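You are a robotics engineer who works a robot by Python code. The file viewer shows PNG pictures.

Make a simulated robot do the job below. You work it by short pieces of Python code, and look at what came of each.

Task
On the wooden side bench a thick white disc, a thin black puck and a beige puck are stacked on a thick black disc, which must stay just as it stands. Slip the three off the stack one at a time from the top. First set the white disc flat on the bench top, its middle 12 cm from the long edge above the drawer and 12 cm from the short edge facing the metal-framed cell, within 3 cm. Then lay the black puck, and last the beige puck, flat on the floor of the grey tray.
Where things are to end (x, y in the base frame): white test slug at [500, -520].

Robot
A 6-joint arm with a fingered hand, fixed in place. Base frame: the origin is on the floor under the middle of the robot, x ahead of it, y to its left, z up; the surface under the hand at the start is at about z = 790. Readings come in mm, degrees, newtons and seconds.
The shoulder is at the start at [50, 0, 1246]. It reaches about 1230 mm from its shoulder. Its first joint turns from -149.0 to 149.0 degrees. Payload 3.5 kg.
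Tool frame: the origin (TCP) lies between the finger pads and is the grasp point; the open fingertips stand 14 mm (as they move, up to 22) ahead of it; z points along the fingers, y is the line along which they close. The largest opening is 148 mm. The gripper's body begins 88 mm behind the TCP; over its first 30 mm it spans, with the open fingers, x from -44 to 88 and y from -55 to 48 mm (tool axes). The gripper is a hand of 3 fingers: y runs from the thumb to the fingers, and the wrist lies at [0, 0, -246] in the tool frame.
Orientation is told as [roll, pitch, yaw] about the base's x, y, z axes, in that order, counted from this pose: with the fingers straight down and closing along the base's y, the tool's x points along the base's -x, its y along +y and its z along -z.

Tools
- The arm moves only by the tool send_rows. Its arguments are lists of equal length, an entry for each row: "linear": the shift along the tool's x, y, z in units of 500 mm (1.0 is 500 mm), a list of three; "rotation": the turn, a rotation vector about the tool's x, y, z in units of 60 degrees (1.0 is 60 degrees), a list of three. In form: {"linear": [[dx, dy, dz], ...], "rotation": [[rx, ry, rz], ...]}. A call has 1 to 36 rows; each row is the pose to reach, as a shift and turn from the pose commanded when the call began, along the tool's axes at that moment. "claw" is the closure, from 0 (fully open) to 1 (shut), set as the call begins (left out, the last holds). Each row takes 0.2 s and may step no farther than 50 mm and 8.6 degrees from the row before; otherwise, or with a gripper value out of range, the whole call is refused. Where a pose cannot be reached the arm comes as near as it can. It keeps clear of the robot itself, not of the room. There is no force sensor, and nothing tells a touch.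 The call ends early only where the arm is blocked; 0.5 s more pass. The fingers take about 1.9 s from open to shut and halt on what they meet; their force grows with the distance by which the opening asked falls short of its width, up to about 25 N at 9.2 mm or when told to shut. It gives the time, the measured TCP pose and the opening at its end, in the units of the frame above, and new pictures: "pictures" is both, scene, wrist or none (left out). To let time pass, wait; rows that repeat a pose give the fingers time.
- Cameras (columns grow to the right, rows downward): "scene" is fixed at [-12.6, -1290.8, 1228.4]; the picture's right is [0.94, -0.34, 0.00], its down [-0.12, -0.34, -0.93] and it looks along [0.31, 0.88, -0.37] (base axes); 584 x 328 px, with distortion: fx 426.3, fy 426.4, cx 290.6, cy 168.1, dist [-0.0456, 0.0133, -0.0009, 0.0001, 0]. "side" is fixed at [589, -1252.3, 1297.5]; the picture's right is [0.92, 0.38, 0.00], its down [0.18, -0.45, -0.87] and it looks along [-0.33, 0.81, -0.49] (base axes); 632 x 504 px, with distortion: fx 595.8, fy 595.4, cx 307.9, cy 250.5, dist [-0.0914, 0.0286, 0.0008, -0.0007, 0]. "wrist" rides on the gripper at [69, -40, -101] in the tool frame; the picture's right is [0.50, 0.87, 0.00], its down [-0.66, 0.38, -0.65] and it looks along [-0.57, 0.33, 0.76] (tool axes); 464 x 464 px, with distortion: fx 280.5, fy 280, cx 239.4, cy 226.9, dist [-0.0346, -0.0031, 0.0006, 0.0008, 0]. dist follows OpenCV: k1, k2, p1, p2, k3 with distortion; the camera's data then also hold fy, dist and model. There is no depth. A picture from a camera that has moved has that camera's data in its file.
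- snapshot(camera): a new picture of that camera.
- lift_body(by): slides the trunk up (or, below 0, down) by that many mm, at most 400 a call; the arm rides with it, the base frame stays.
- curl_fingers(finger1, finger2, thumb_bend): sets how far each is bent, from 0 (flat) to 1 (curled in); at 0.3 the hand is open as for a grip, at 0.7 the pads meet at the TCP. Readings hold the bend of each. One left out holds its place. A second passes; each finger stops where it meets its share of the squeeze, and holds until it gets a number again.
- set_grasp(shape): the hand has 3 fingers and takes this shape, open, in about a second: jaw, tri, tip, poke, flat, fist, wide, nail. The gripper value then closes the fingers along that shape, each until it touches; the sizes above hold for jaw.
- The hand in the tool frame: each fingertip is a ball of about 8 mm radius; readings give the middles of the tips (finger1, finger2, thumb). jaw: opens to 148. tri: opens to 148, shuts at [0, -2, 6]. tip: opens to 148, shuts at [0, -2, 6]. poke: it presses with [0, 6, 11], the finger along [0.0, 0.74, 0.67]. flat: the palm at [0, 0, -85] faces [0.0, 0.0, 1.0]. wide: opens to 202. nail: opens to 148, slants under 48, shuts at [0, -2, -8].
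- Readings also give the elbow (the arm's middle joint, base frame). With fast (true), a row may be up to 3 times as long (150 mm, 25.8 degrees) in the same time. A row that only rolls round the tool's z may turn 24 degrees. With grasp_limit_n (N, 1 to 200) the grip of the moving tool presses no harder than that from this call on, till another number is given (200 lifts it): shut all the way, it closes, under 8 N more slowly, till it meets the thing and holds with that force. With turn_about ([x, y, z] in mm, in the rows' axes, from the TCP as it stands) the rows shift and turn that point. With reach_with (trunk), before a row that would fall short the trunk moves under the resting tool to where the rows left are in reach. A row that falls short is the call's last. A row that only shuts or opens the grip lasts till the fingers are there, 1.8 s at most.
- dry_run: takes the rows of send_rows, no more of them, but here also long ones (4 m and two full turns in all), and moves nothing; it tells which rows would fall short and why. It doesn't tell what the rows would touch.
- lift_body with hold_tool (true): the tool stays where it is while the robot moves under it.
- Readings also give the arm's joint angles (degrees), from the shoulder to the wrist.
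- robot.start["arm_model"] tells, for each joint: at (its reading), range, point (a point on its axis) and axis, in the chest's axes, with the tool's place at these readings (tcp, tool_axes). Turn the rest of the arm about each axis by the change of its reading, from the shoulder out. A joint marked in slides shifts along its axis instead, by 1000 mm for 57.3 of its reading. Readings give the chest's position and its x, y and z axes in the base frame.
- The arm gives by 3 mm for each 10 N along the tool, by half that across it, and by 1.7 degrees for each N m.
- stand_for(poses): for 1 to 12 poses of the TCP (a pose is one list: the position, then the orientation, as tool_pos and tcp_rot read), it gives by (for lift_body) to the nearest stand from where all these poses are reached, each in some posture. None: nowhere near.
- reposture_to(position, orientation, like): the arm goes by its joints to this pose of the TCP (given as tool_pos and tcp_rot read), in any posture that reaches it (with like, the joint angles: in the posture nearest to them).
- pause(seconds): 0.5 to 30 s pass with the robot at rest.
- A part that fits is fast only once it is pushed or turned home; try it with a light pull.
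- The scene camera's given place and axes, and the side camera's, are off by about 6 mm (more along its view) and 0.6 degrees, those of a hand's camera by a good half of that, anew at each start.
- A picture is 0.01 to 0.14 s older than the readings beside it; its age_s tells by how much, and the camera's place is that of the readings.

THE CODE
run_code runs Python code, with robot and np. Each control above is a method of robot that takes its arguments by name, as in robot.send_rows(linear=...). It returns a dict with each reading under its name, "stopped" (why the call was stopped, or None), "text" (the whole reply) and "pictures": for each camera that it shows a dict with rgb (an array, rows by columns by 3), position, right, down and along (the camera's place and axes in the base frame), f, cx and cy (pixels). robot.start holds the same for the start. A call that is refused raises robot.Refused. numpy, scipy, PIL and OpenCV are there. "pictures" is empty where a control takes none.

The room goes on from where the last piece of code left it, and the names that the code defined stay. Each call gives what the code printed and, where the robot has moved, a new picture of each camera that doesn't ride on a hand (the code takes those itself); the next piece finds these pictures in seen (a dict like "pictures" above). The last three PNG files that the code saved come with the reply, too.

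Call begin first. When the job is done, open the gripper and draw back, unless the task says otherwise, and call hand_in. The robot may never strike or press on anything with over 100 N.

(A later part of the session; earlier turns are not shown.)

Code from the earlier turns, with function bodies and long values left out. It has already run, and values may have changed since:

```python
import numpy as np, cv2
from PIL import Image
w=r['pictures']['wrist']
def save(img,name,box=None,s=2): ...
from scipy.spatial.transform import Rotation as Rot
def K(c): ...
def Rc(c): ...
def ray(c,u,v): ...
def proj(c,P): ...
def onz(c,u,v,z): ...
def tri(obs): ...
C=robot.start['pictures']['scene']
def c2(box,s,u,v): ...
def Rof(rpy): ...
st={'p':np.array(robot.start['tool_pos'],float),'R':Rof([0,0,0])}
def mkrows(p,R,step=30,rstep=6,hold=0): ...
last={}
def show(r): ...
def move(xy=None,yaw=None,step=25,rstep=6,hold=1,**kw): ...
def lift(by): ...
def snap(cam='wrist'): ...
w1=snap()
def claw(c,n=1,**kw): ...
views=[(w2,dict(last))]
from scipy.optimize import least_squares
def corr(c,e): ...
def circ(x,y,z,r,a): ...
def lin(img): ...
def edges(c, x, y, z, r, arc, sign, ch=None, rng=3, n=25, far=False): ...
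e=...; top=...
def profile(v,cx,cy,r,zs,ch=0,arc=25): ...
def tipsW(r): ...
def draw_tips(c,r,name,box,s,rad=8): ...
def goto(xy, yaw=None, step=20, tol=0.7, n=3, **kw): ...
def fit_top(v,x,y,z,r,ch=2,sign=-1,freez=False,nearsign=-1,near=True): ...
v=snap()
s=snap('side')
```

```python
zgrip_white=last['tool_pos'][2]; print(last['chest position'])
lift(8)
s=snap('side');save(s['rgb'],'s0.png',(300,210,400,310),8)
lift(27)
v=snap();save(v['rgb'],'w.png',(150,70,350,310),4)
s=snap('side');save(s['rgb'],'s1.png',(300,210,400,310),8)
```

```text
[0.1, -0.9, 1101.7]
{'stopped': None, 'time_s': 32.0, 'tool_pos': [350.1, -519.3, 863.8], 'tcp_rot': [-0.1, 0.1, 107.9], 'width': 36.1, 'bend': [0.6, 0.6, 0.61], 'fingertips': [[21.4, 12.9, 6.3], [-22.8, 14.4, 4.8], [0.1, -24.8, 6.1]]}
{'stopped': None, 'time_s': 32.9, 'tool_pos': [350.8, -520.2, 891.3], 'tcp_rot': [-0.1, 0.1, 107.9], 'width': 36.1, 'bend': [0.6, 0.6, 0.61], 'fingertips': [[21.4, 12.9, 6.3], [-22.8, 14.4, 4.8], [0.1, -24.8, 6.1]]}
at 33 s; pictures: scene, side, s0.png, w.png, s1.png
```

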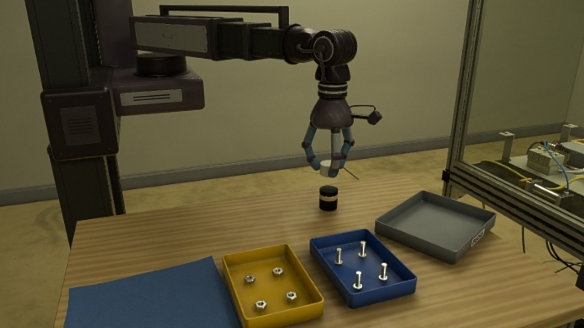

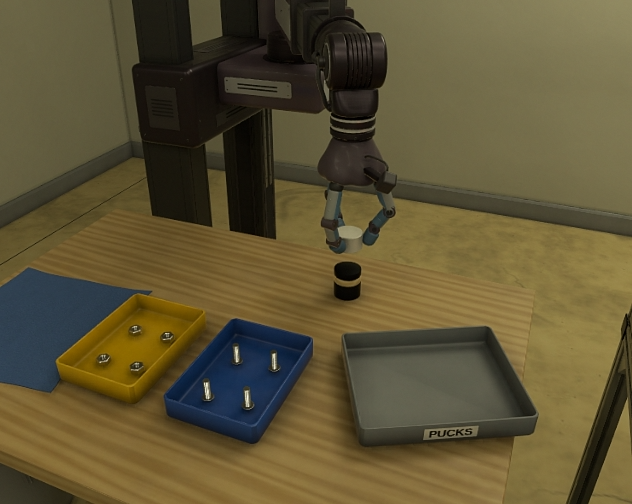

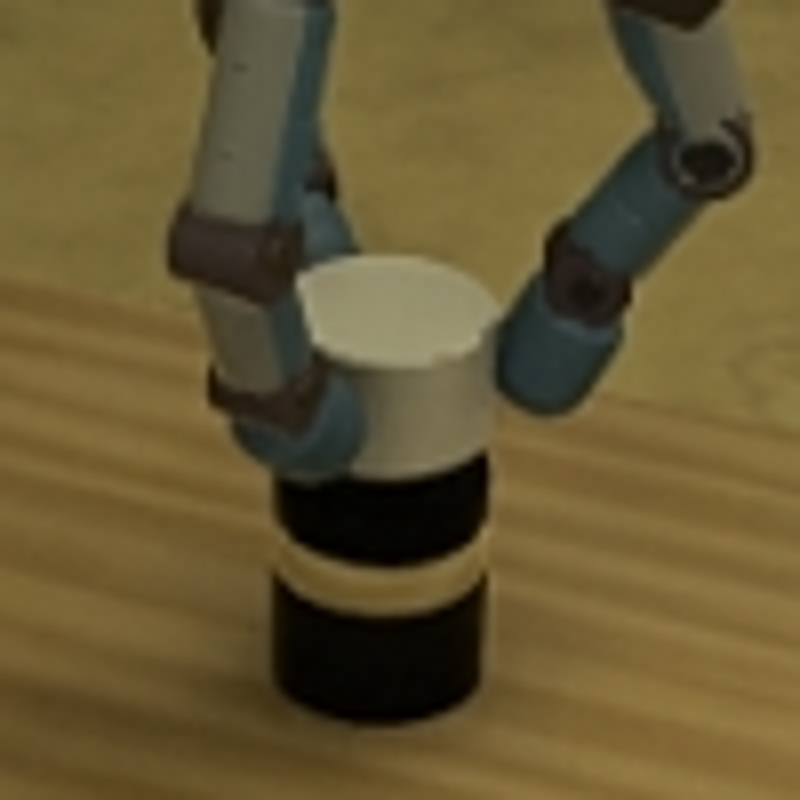

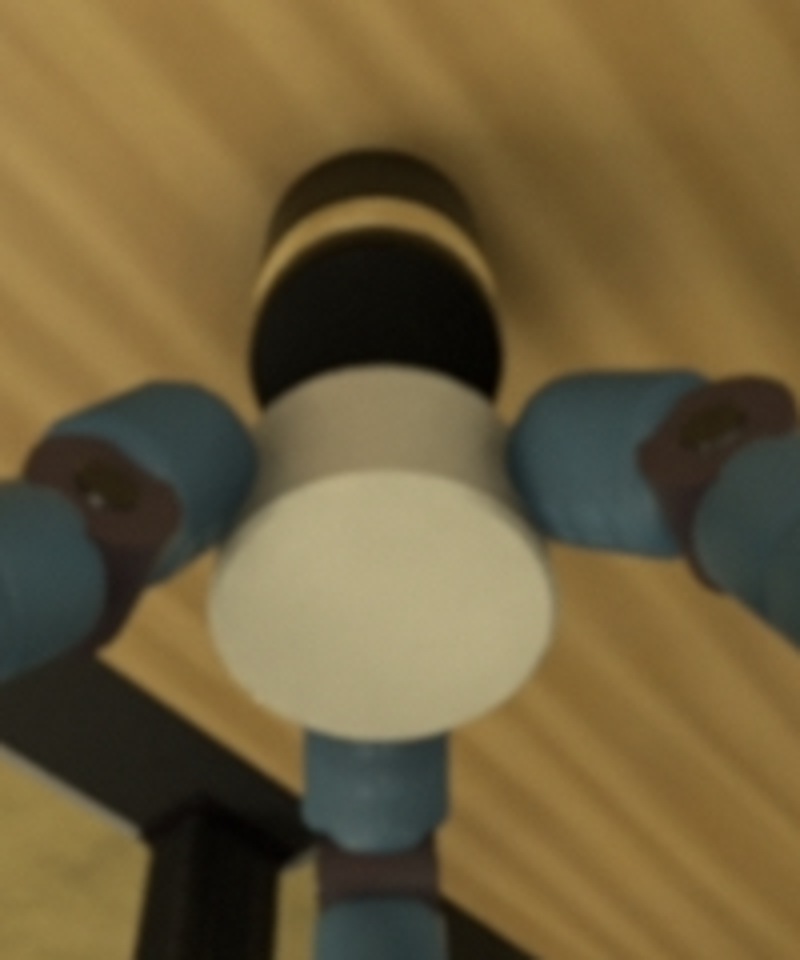

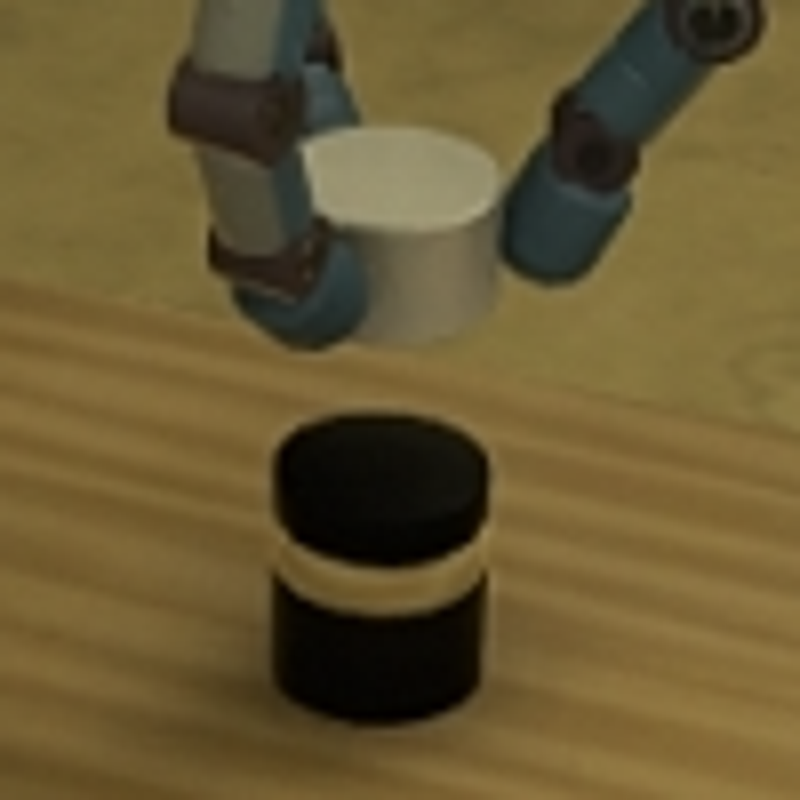

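```python
goto([500,-520],step=15,tol=1.5,n=2)
lift(835-last['tool_pos'][2])
v=snap();save(v['rgb'],'w.png')
lift(816-last['tool_pos'][2]);print(last['chest position'])
s=snap('side');save(s['rgb'],'s1.png',(390,250,510,350),8)
s=snap('scene');save(s['rgb'],'s2.png',(350,140,450,230),8)
```

```text
{'stopped': None, 'time_s': 35.9, 'tool_pos': [499.5, -518.4, 892.4], 'tcp_rot': [-0.1, 0.1, 107.9], 'width': 0.4, 'bend': [0.7, 0.7, 0.7], 'fingertips': [[5.8, 4.4, 7.3], [-6.3, 3.6, 7.6], [-0.4, -6.7, 6.9]]}
{'stopped': None, 'time_s': 36.8, 'tool_pos': [500.4, -520.1, 891.6], 'tcp_rot': [-0.1, 0.1, 107.9], 'width': 0.4, 'bend': [0.7, 0.7, 0.7], 'fingertips': [[5.8, 4.4, 7.3], [-5.5, 4.0, 6.1], [-0.4, -6.7, 6.9]]}
{'stopped': None, 'time_s': 38.2, 'tool_pos': [500.2, -520.3, 835.1], 'tcp_rot': [-0.1, 0.1, 107.9], 'width': 0.4, 'bend': [0.7, 0.7, 0.7], 'fingertips': [[5.8, 4.4, 7.3], [-5.5, 4.0, 6.1], [-0.4, -6.7, 6.9]]}
{'stopped': None, 'time_s': 39.8, 'tool_pos': [500.3, -520.5, 814.7], 'tcp_rot': [-0.1, 0.1, 107.9], 'width': 0.4, 'bend': [0.7, 0.7, 0.7], 'fingertips': [[5.8, 4.4, 7.3], [-5.5, 4.0, 6.1], [-0.4, -6.7, 6.9]]}
[1.0, 0.3, 1060.4]
at 40 s; pictures: scene, side, w.png, s1.png, s2.png
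```

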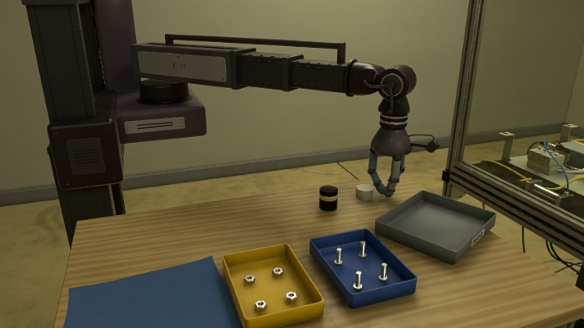

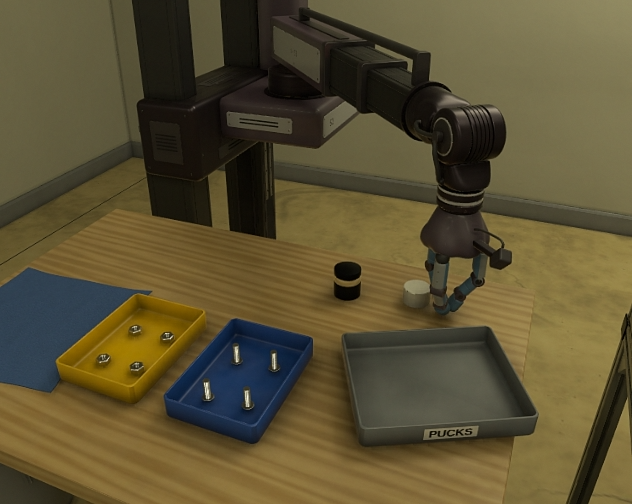

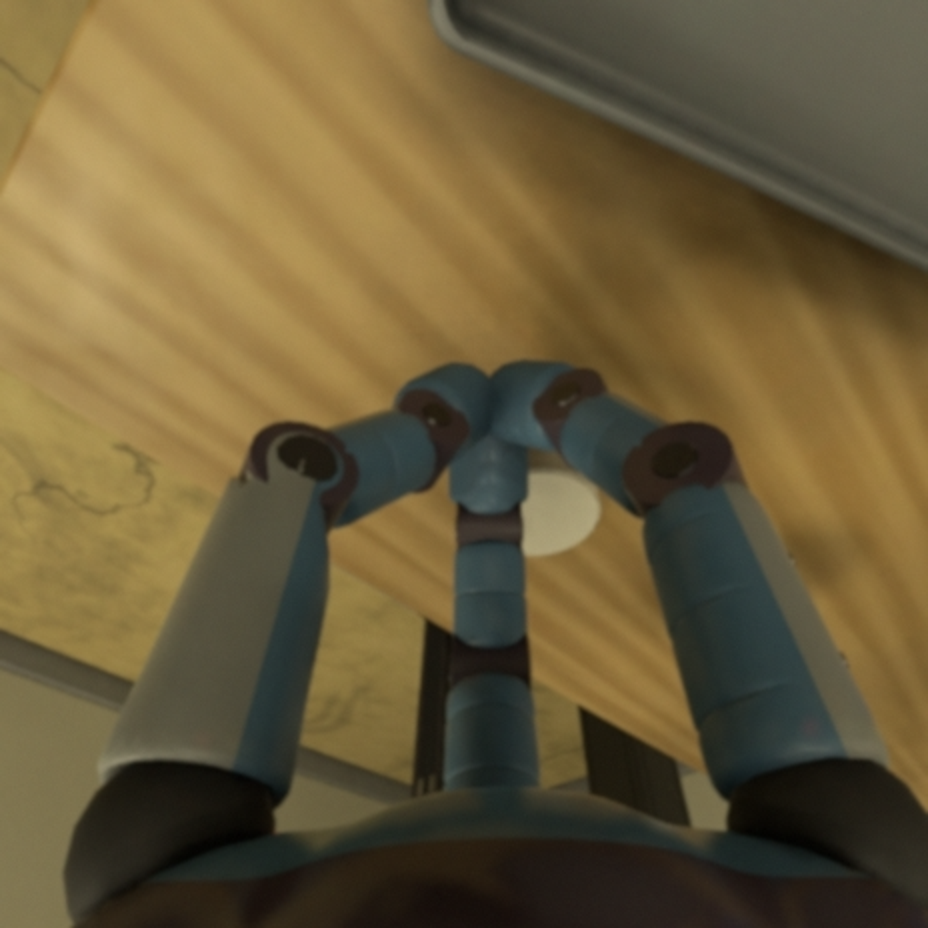

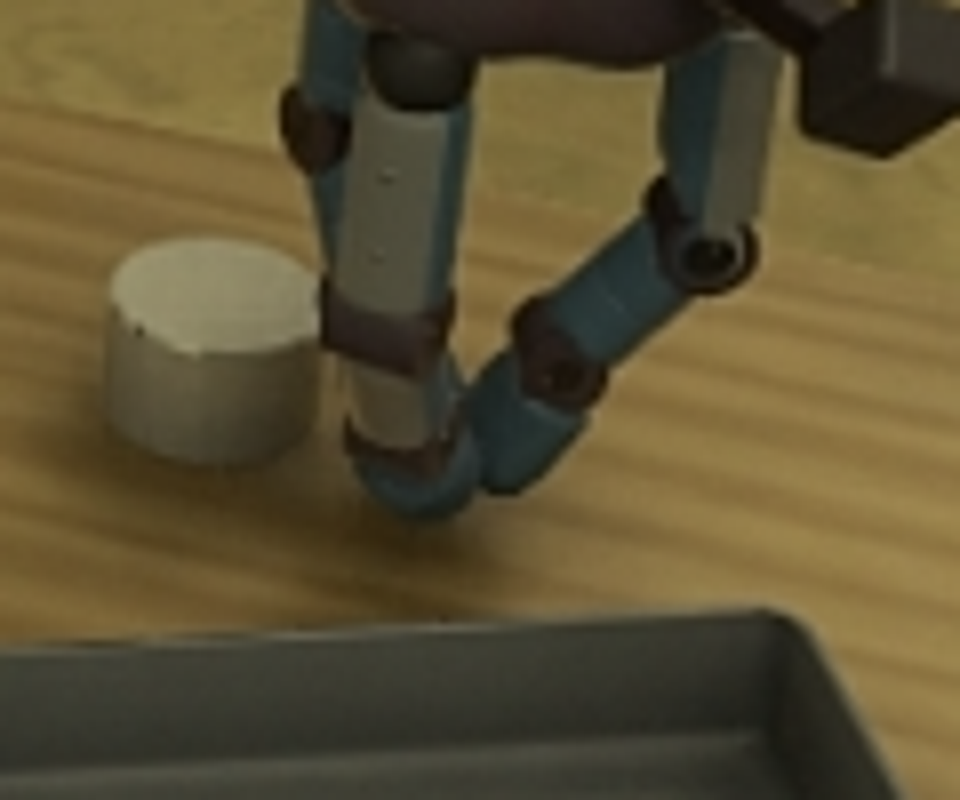

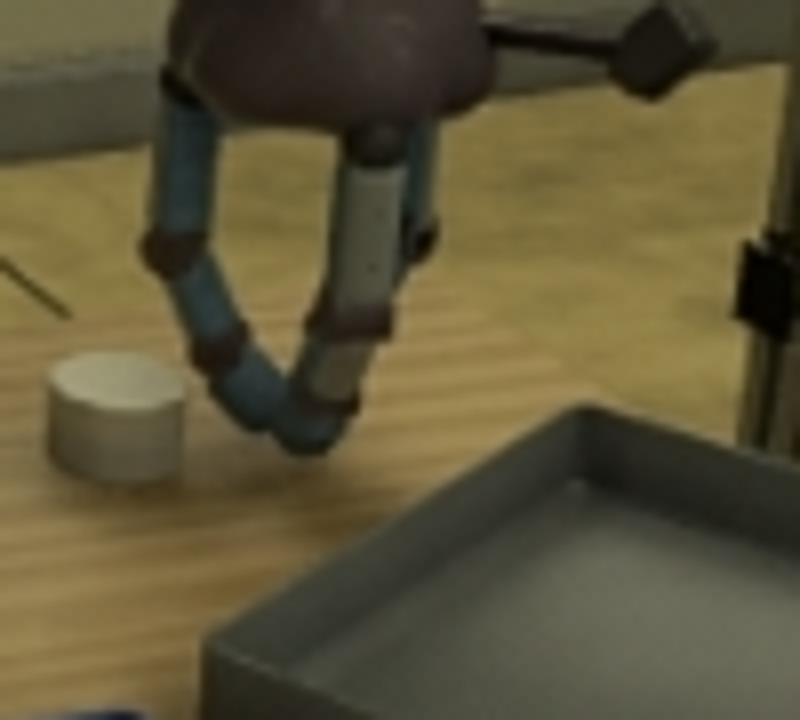

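```python
lift(60)
claw(0.45,grasp_limit_n=200)
pw,_=tri([(seen['side'],*c2((390,250),8,215,293)),(seen['scene'],*c2((350,140),8,116,380))]);print(pw,_)
goto(pw[:2],step=15,tol=1.5,n=2)
v=snap();save(v['rgb'],'w.png')
print(fit_top(v,pw[0],pw[1],811.1,20.3),last['tool_pos'])
s=snap('side');save(s['rgb'],'s1.png',(300,225,400,325),8)
```

```text
{'stopped': None, 'time_s': 43.5, 'tool_pos': [500.1, -521.5, 876.3], 'tcp_rot': [0.0, 0.1, 107.9], 'width': 0.4, 'bend': [0.7, 0.7, 0.7], 'fingertips': [[5.8, 4.4, 7.3], [-5.5, 4.0, 6.1], [-0.4, -6.7, 6.9]]}
{'stopped': None, 'time_s': 44.8, 'tool_pos': [500.1, -521.5, 876.1], 'tcp_rot': [0.0, 0.1, 107.9], 'width': 81.4, 'bend': [0.48, 0.48, 0.48], 'fingertips': [[42.3, 23.8, 6.7], [-41.8, 24.6, 5.9], [0.4, -48.3, 5.5]]}
[ 452.82 -496.09  822.62] [2.4, 2.4]
{'stopped': None, 'time_s': 46.0, 'tool_pos': [452.8, -495.5, 875.0], 'tcp_rot': [-0.1, 0.1, 107.9], 'width': 81.2, 'bend': [0.48, 0.48, 0.48], 'fingertips': [[42.3, 23.8, 6.7], [-41.8, 24.6, 5.9], [0.4, -48.3, 5.5]]}
(array([ 453.02, -500.12,  811.1 ,   20.38]), np.float64(0.2603699686741385)) [452.8, -495.5, 875.0]
at 46 s; pictures: scene, side, w.png, s1.png
```

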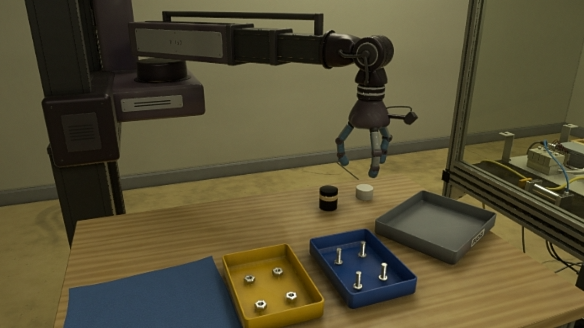

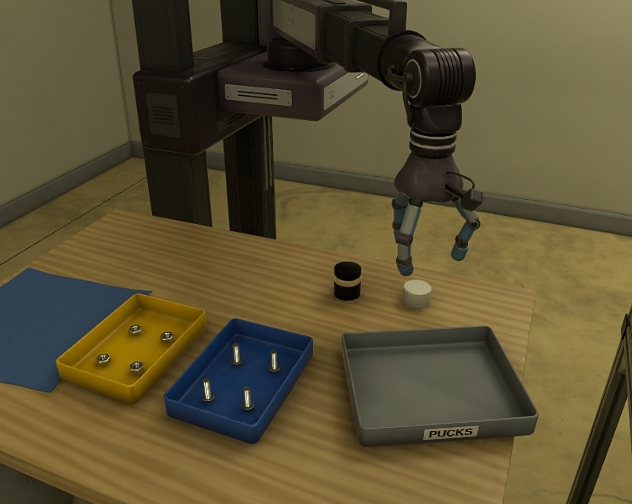

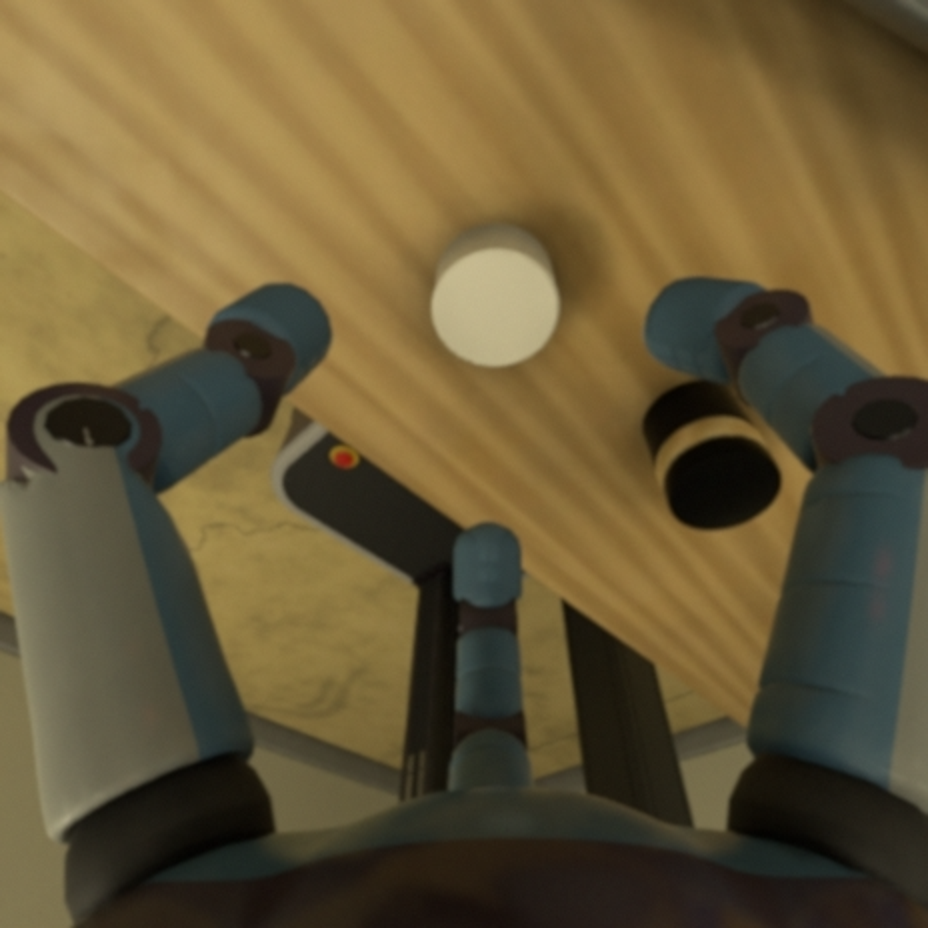

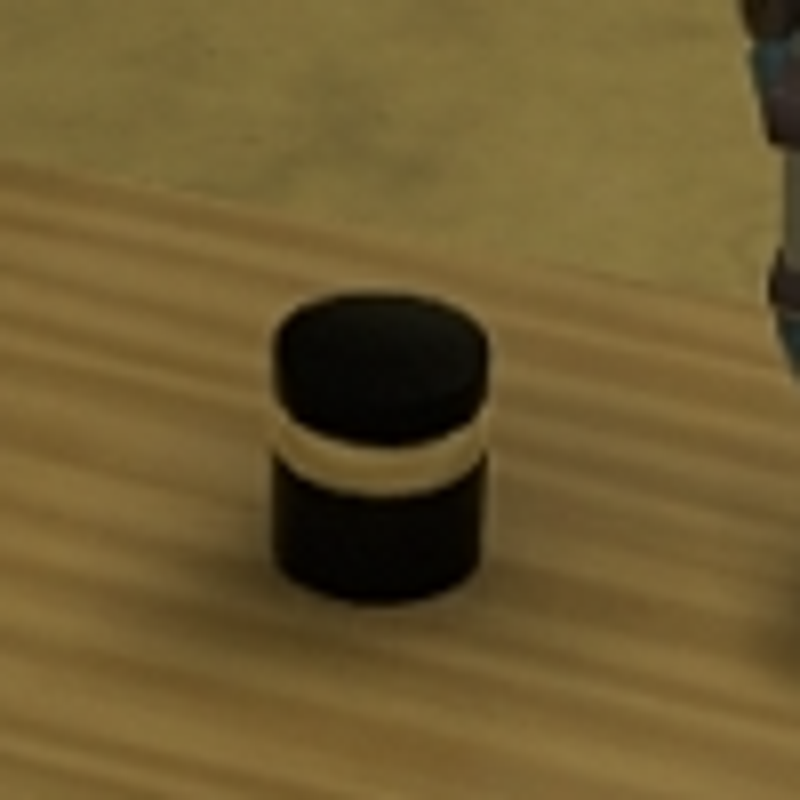

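```python
goto([453,-500],tol=1.0,n=2)
claw(0.55)
lift(830-last['tool_pos'][2])
v=snap();print(fit_top(v,453,-500,811.1,20.3),last['tool_pos'])
lift(810-last['tool_pos'][2]);print(last['chest position'])
v=snap();print(fit_top(v,453,-500,811.1,20.3),last['tool_pos']);save(v['rgb'],'w.png',(150,110,350,310),4)
s=snap('side');save(s['rgb'],'s1.png',(370,240,470,330),9)
```

```text
{'stopped': None, 'time_s': 46.7, 'tool_pos': [453.0, -498.4, 875.7], 'tcp_rot': [-0.1, 0.1, 107.9], 'width': 81.2, 'bend': [0.48, 0.48, 0.48], 'fingertips': [[42.3, 23.8, 6.7], [-41.8, 24.6, 5.9], [0.4, -48.3, 5.5]]}
{'stopped': None, 'time_s': 47.5, 'tool_pos': [453.5, -502.8, 875.6], 'tcp_rot': [-0.1, 0.1, 107.9], 'width': 81.2, 'bend': [0.48, 0.48, 0.48], 'fingertips': [[42.3, 23.8, 6.7], [-41.8, 24.6, 5.9], [0.4, -48.3, 5.5]]}
{'stopped': None, 'time_s': 48.5, 'tool_pos': [453.3, -502.5, 875.6], 'tcp_rot': [-0.1, 0.1, 107.9], 'width': 64.8, 'bend': [0.53, 0.54, 0.52], 'fingertips': [[34.1, 20.4, 4.9], [-33.1, 19.7, 6.3], [-0.3, -40.2, 5.5]]}
{'stopped': None, 'time_s': 49.6, 'tool_pos': [453.6, -502.3, 828.9], 'tcp_rot': [-0.1, 0.1, 107.9], 'width': 65.4, 'bend': [0.52, 0.52, 0.52], 'fingertips': [[35.1, 19.8, 5.3], [-35.3, 20.8, 6.3], [0.2, -41.4, 6.0]]}
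(array([ 453.78, -499.15,  811.1 ,   20.35]), np.float64(0.2666477492485827)) [453.6, -502.3, 828.9]
{'stopped': None, 'time_s': 50.5, 'tool_pos': [452.9, -502.1, 811.0], 'tcp_rot': [-0.1, 0.1, 107.9], 'width': 65.4, 'bend': [0.52, 0.52, 0.52], 'fingertips': [[35.1, 19.8, 5.3], [-35.3, 20.8, 6.3], [0.2, -41.4, 6.0]]}
[-0.3, -0.1, 1056.8]
(array([ 454.33, -500.07,  811.1 ,   20.26]), np.float64(0.2908030412860588)) [452.9, -502.1, 811.0]
at 50 s; pictures: scene, side, w.png, s1.png
```

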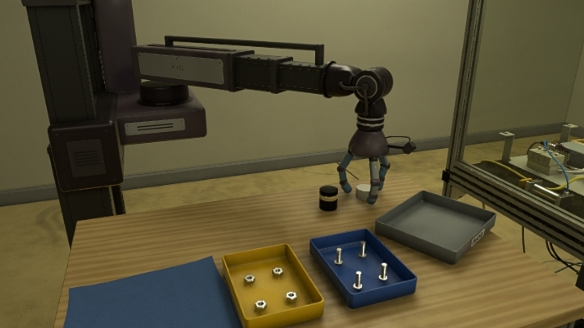

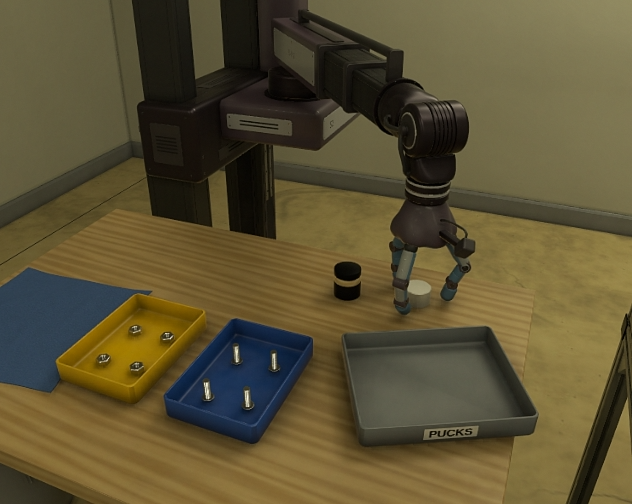

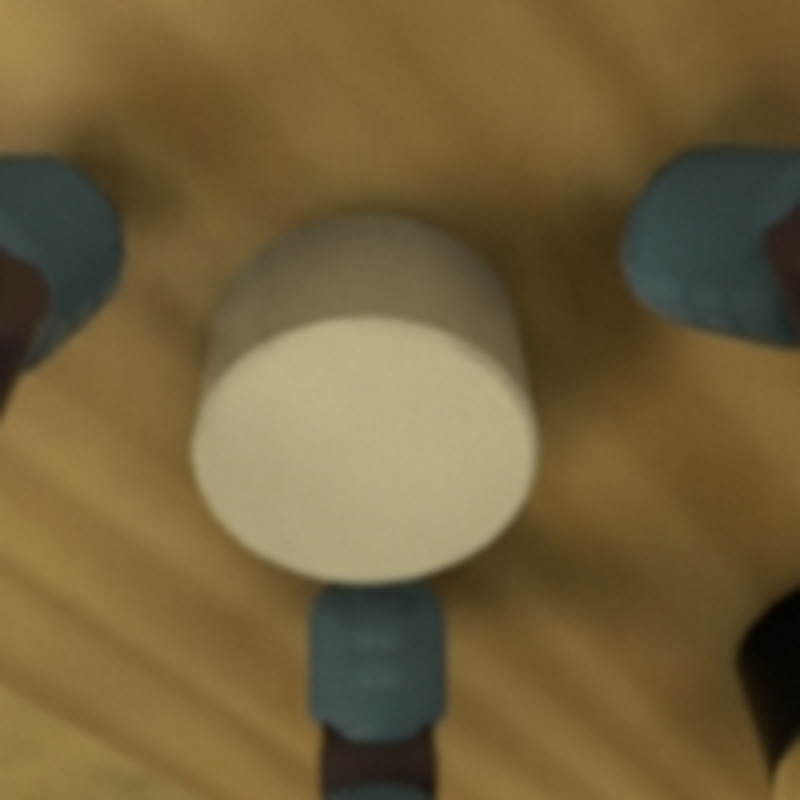

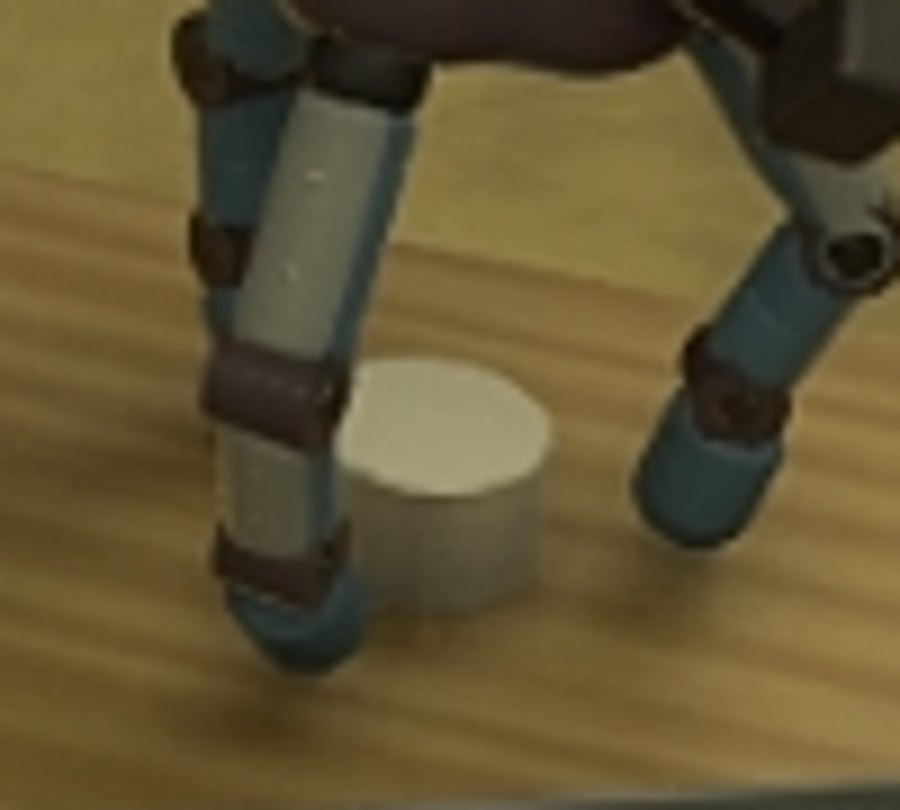

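```python
move(st['p'][:2]+[1.3,2.0],hold=2)
v=snap();p,_=fit_top(v,453,-500,811.1,20.3);print(p,p[:2]-last['tool_pos'][:2])
ims=[]
def crop(v,box,s): return np.array(Image.fromarray(v['rgb']).crop(box).resize(((box[2]-box[0])*s,(box[3]-box[1])*s),Image.BICUBIC))
for c in (0.68,0.73,0.77,0.80):
    claw(c,n=2);v=snap();ims.append(crop(v,(170,140,320,300),3))
Image.fromarray(np.hstack(ims)).save('w.png')
s=snap('side');save(s['rgb'],'s1.png',(370,240,470,330),9)
```

```text
{'stopped': None, 'time_s': 51.3, 'tool_pos': [454.6, -500.1, 811.4], 'tcp_rot': [-0.1, 0.1, 107.9], 'width': 65.4, 'bend': [0.52, 0.52, 0.52], 'fingertips': [[35.1, 19.8, 5.3], [-35.3, 20.8, 6.3], [0.2, -41.4, 6.0]]}
[ 453.64 -499.5   811.1    20.47] [-0.96  0.6 ]
{'stopped': None, 'time_s': 52.6, 'tool_pos': [454.3, -500.2, 811.4], 'tcp_rot': [-0.1, 0.1, 107.9], 'width': 46.3, 'bend': [0.57, 0.57, 0.58], 'fingertips': [[26.9, 15.7, 6.4], [-27.8, 16.4, 5.6], [-0.8, -31.9, 5.9]]}
{'stopped': None, 'time_s': 54.1, 'tool_pos': [454.3, -500.2, 811.4], 'tcp_rot': [-0.1, 0.1, 107.9], 'width': 40.7, 'bend': [0.6, 0.6, 0.59], 'fingertips': [[23.7, 14.9, 4.7], [-23.4, 12.9, 4.8], [-0.8, -27.5, 4.6]]}
{'stopped': None, 'time_s': 55.0, 'tool_pos': [454.3, -500.2, 811.4], 'tcp_rot': [-0.1, 0.1, 107.9], 'width': 39.7, 'bend': [0.61, 0.61, 0.6], 'fingertips': [[22.3, 13.2, 3.5], [-21.6, 12.5, 4.9], [-0.4, -24.6, 5.5]]}
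{'stopped': None, 'time_s': 55.8, 'tool_pos': [454.3, -500.2, 811.4], 'tcp_rot': [-0.1, 0.1, 107.9], 'width': 39.6, 'bend': [0.61, 0.61, 0.6], 'fingertips': [[22.3, 13.2, 3.5], [-22.2, 13.7, 5.2], [0.1, -23.8, 4.3]]}
at 56 s; pictures: scene, side, w.png, s1.png
```

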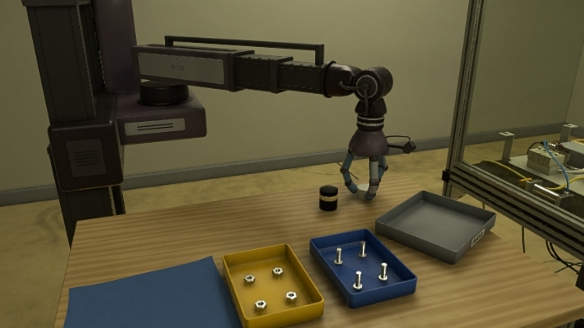

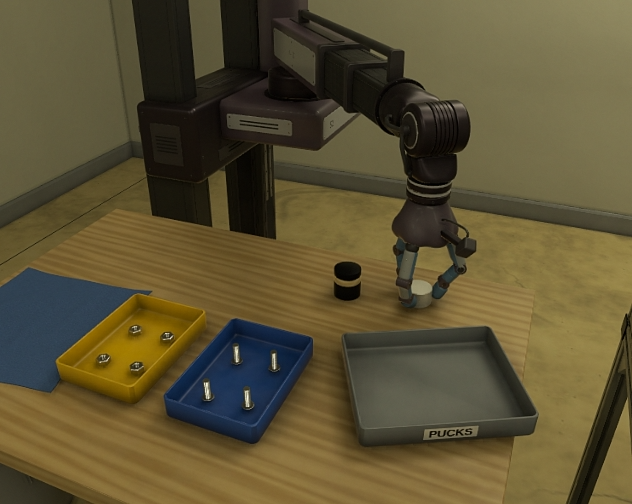

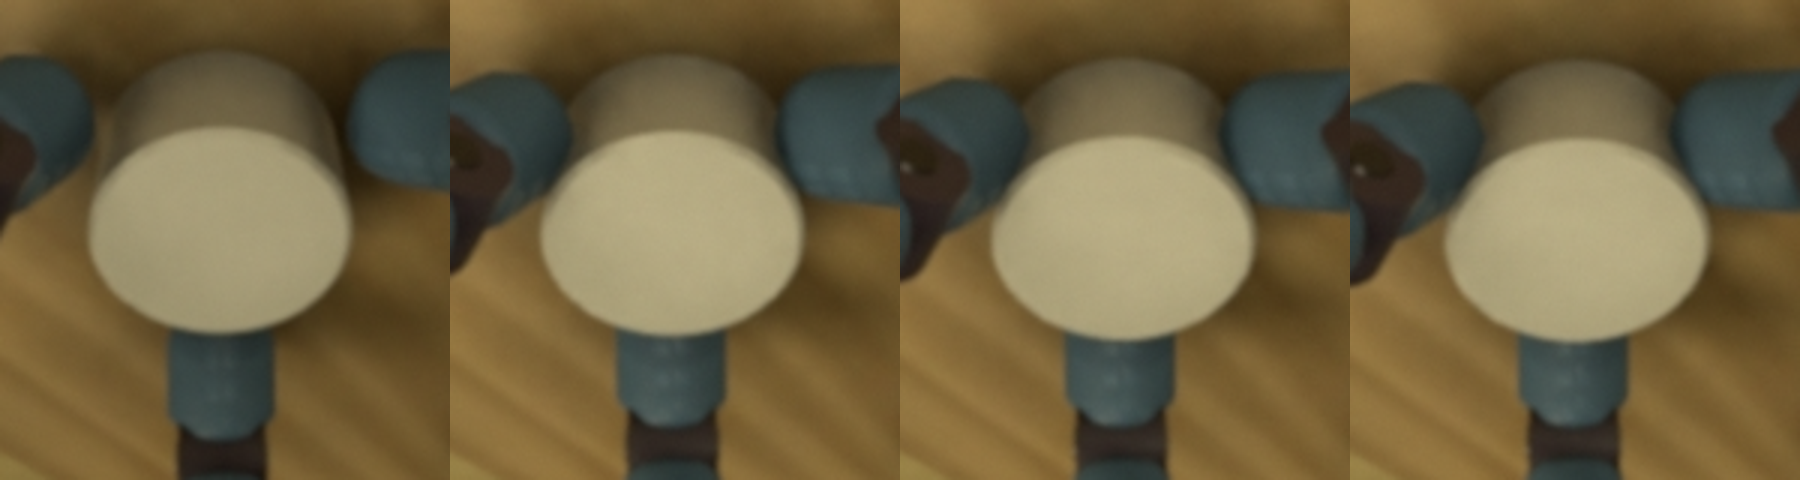

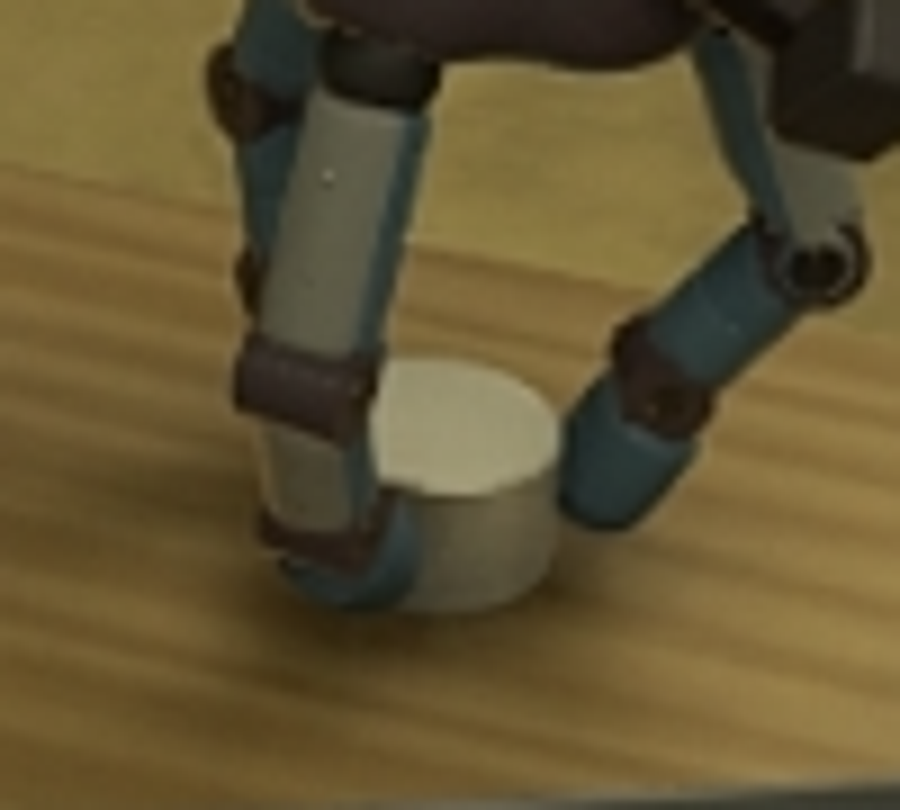

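```python
lift(5)
ims=[]
for i in range(3):
    v=snap();ims.append(crop(v,(170,140,320,300),3));p,_=fit_top(v,453,-500,817,20.3,freez=True);print(p[:3]-last['tool_pos'])
    if i<2: show(robot.pause(seconds=3))
Image.fromarray(np.hstack(ims)).save('w.png')
s=snap('side');save(s['rgb'],'s1.png',(370,240,470,330),9)
```

```text
{'stopped': None, 'time_s': 56.5, 'tool_pos': [454.4, -500.8, 815.3], 'tcp_rot': [-0.1, 0.1, 107.9], 'width': 39.6, 'bend': [0.61, 0.61, 0.6], 'fingertips': [[22.3, 13.2, 3.5], [-22.2, 13.7, 5.2], [0.1, -23.8, 4.3]]}
[1.63 0.95 1.65]
{'stopped': None, 'time_s': 59.5, 'tool_pos': [454.4, -500.8, 815.3], 'tcp_rot': [-0.1, 0.1, 107.9], 'width': 39.6, 'bend': [0.61, 0.61, 0.6], 'fingertips': [[22.3, 13.2, 3.5], [-21.4, 12.8, 4.3], [0.1, -23.8, 4.3]]}
[1.72 0.7  1.88]
{'stopped': None, 'time_s': 62.5, 'tool_pos': [454.4, -500.8, 815.3], 'tcp_rot': [-0.1, 0.1, 107.9], 'width': 39.6, 'bend': [0.61, 0.61, 0.6], 'fingertips': [[22.3, 13.2, 3.5], [-21.4, 12.8, 4.3], [0.1, -23.8, 4.3]]}
[1.55 0.82 1.71]
at 62 s; pictures: scene, side, w.png, s1.png
```

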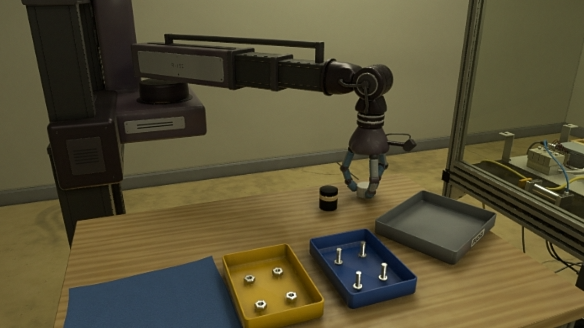

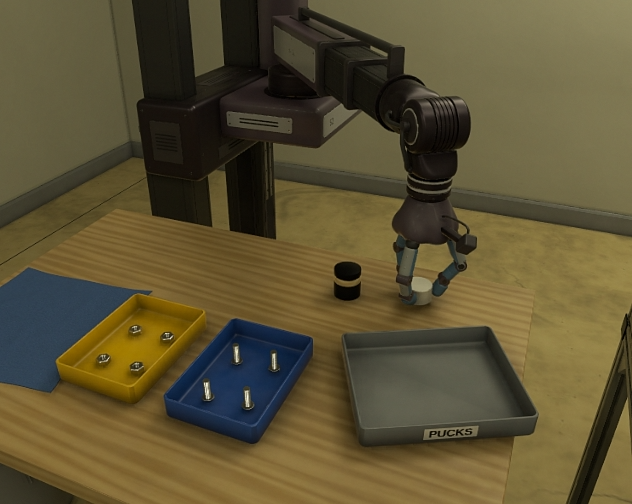

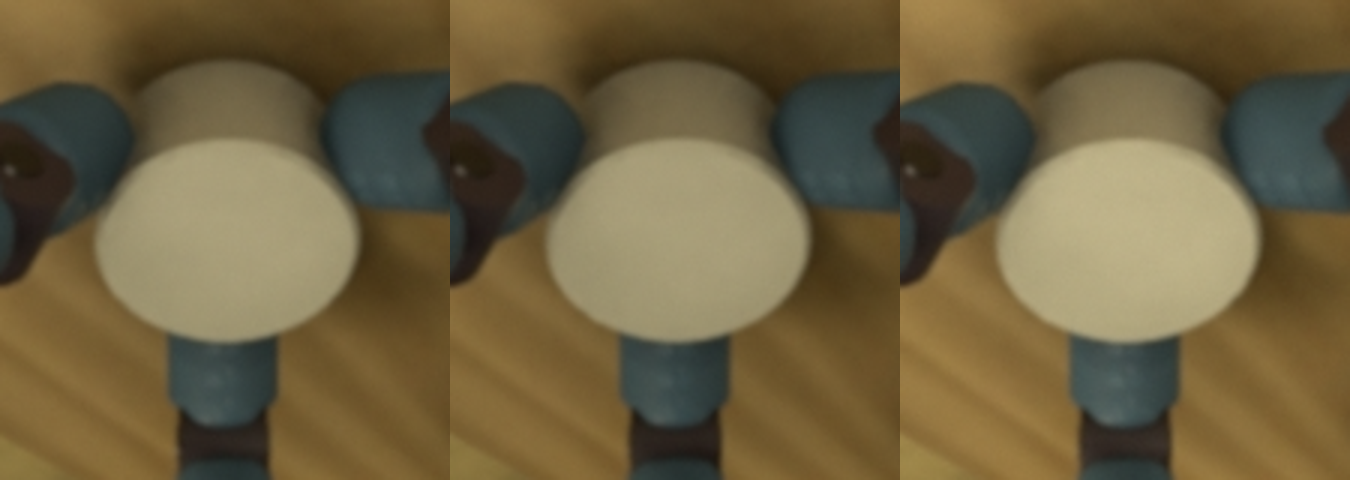

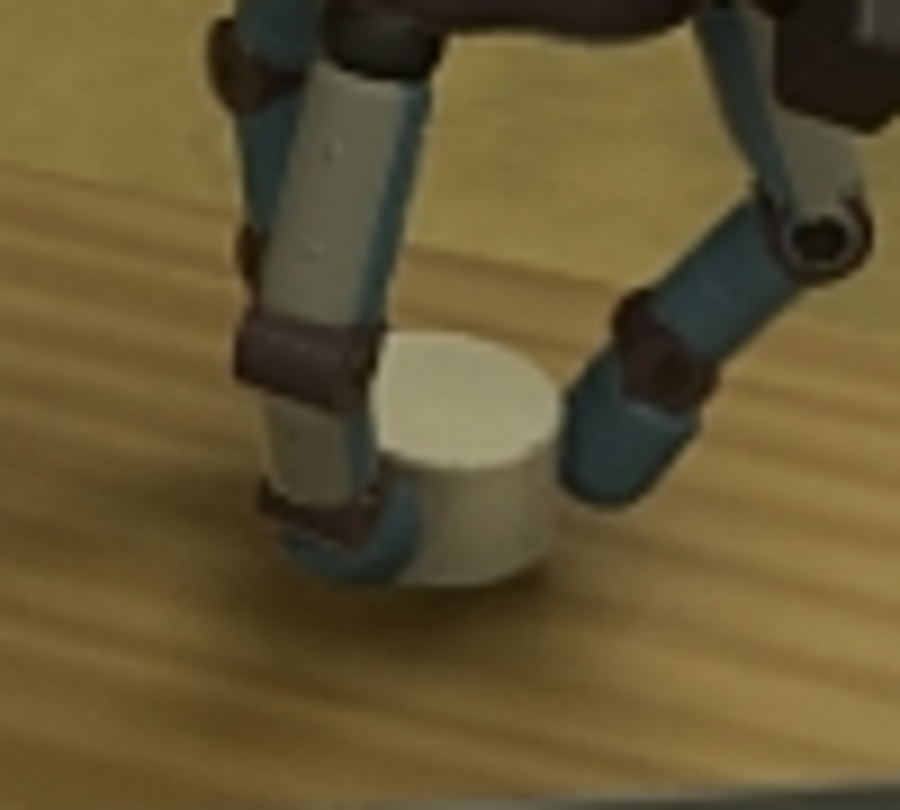

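```python
ims=[]
d=np.array([500,-520.])-np.array(last['tool_pos'][:2])-[0.8,0.8]
move(st['p'][:2]+d,step=6,hold=2)
v=snap();ims.append(crop(v,(170,140,320,300),3));p,_=fit_top(v,500,-520,817,20.3,freez=True);print(p,p[:3]-last['tool_pos'])
assert last['width']>35
lift(-5.5);print(last['chest position'])
v=snap();ims.append(crop(v,(170,140,320,300),3));p,_=fit_top(v,500,-520,812,20.3,freez=True);print(p,p[:3]-last['tool_pos'])
Image.fromarray(np.hstack(ims)).save('w.png')
s=snap('side');save(s['rgb'],'s1.png',(400,255,500,345),9)
```

```text
{'stopped': None, 'time_s': 64.8, 'tool_pos': [499.3, -519.6, 816.2], 'tcp_rot': [-0.1, 0.1, 107.9], 'width': 39.6, 'bend': [0.61, 0.61, 0.6], 'fingertips': [[22.3, 13.2, 3.5], [-21.4, 12.8, 4.3], [0.1, -23.8, 4.3]]}
[ 498.64 -521.17  818.04   20.3 ] [-0.66 -1.57  1.84]
{'stopped': None, 'time_s': 65.5, 'tool_pos': [499.2, -519.8, 811.6], 'tcp_rot': [-0.1, 0.1, 107.9], 'width': 39.6, 'bend': [0.61, 0.61, 0.6], 'fingertips': [[22.3, 13.2, 3.5], [-21.4, 12.8, 4.3], [0.1, -23.8, 4.3]]}
[0.1, -0.3, 1056.2]
[ 499.97 -520.82  812.4    20.3 ] [ 0.77 -1.02  0.8 ]
at 66 s; pictures: scene, side, w.png, s1.png
```

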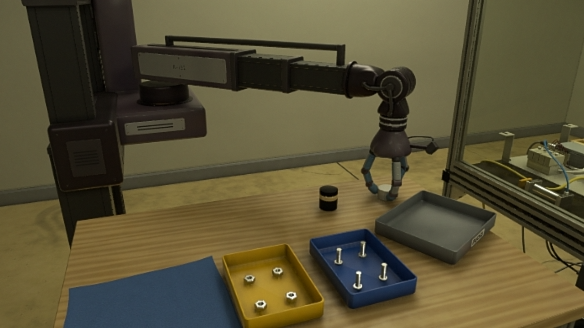

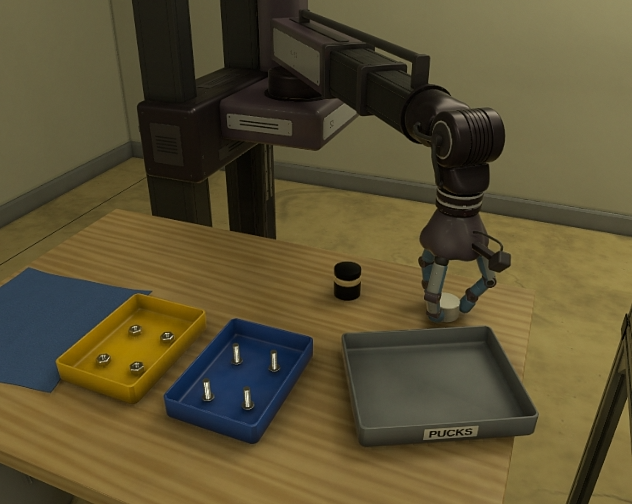

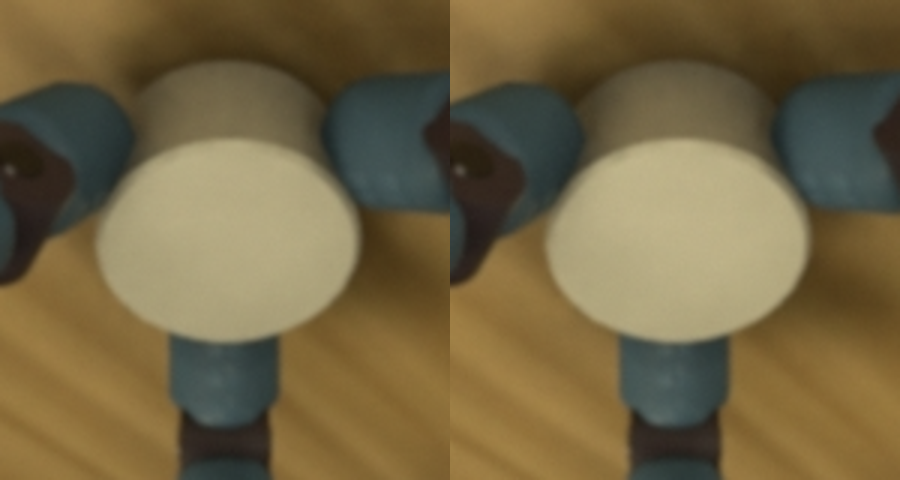

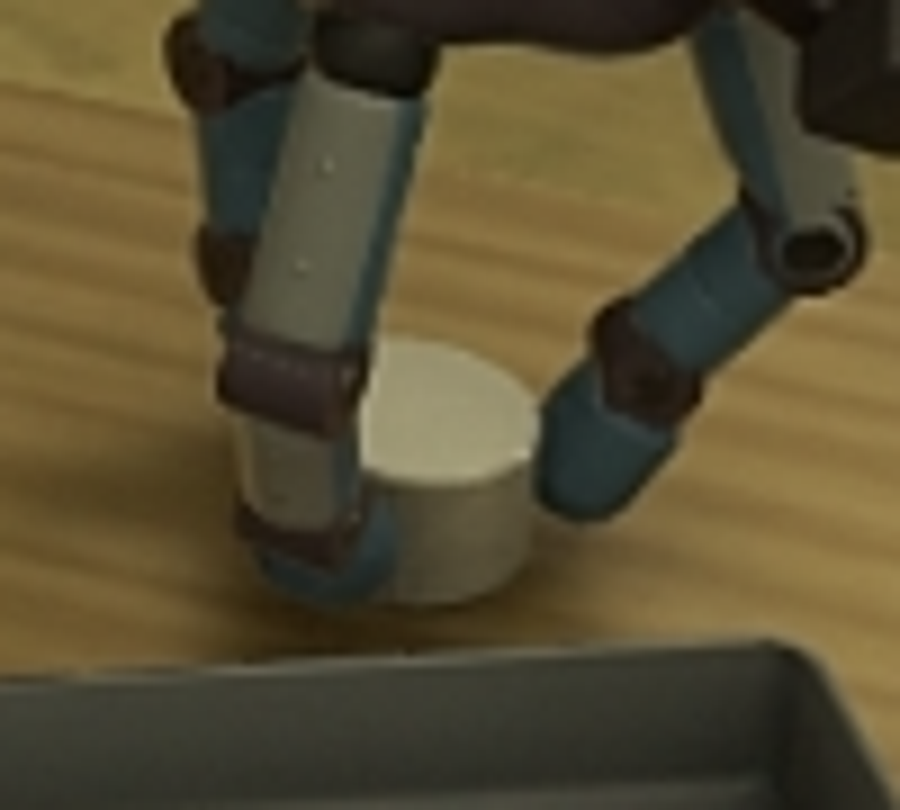

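```python
lift(-0.7)
claw(0.73,n=2);claw(0.55,n=2)
v=snap();p,_=fit_top(v,500,-520,811,20.3,freez=True);print(p,p[:3]-last['tool_pos'])
lift(65)
v=snap();p,_=fit_top(v,500,-520,811.1,20.3);print(p);save(v['rgb'],'w.png')
# camera in the tool frame, averaged
Ps=[];Rs=[]
for vv,rr in views:
    Rt=Rof(rr['tcp_rot']);c=corr(vv,e);Ps.append(Rt.T@(c['position']-rr['tool_pos']));Rs.append(Rc(c)@Rt)
print(np.array(Ps));camP=np.mean(Ps,0);camR=Rot.from_matrix(np.array(Rs)).mean().as_matrix();print(camP,camR)
```

```text
{'stopped': None, 'time_s': 66.3, 'tool_pos': [498.9, -519.3, 810.0], 'tcp_rot': [0.0, 0.1, 107.9], 'width': 39.6, 'bend': [0.61, 0.61, 0.6], 'fingertips': [[22.3, 13.2, 3.5], [-21.4, 12.8, 4.3], [0.1, -23.8, 4.3]]}
{'stopped': None, 'time_s': 66.9, 'tool_pos': [498.9, -519.3, 810.1], 'tcp_rot': [-0.1, 0.1, 107.9], 'width': 40.4, 'bend': [0.6, 0.6, 0.6], 'fingertips': [[24.7, 14.6, 5.6], [-22.6, 13.8, 5.0], [0.1, -26.8, 4.6]]}
{'stopped': None, 'time_s': 67.9, 'tool_pos': [498.8, -519.5, 809.9], 'tcp_rot': [-0.1, 0.1, 107.9], 'width': 67.5, 'bend': [0.52, 0.52, 0.52], 'fingertips': [[35.6, 20.6, 6.3], [-35.9, 21.1, 6.6], [-0.2, -41.8, 5.9]]}
[ 500.93 -520.78  812.29   20.3 ] [ 2.13 -1.28  2.39]
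{'stopped': None, 'time_s': 69.2, 'tool_pos': [498.8, -520.1, 874.5], 'tcp_rot': [-0.1, 0.1, 107.9], 'width': 67.2, 'bend': [0.52, 0.52, 0.52], 'fingertips': [[35.6, 20.6, 6.3], [-35.9, 21.1, 6.6], [-0.2, -41.8, 5.9]]}
[ 499.51 -521.01  811.1    20.36]
[[  71.79  -43.63 -101.28]
 [  70.99  -43.43 -101.08]
 [  73.13  -43.1   -99.35]
 [  74.39  -43.77  -99.6 ]
 [  73.52  -43.16 -100.28]
 [  72.88  -45.9  -101.29]
 [  72.55  -45.46 -100.15]
 [  73.36  -44.65 -100.15]
 [  73.28  -43.87 -100.  ]
 [  71.94  -44.44 -101.59]]
[  72.78  -44.14 -100.48] [[ 0.5   0.87 -0.  ]
 [-0.65  0.38 -0.66]
 [-0.57  0.33  0.75]]
at 69 s; pictures: scene, side, w.png
```

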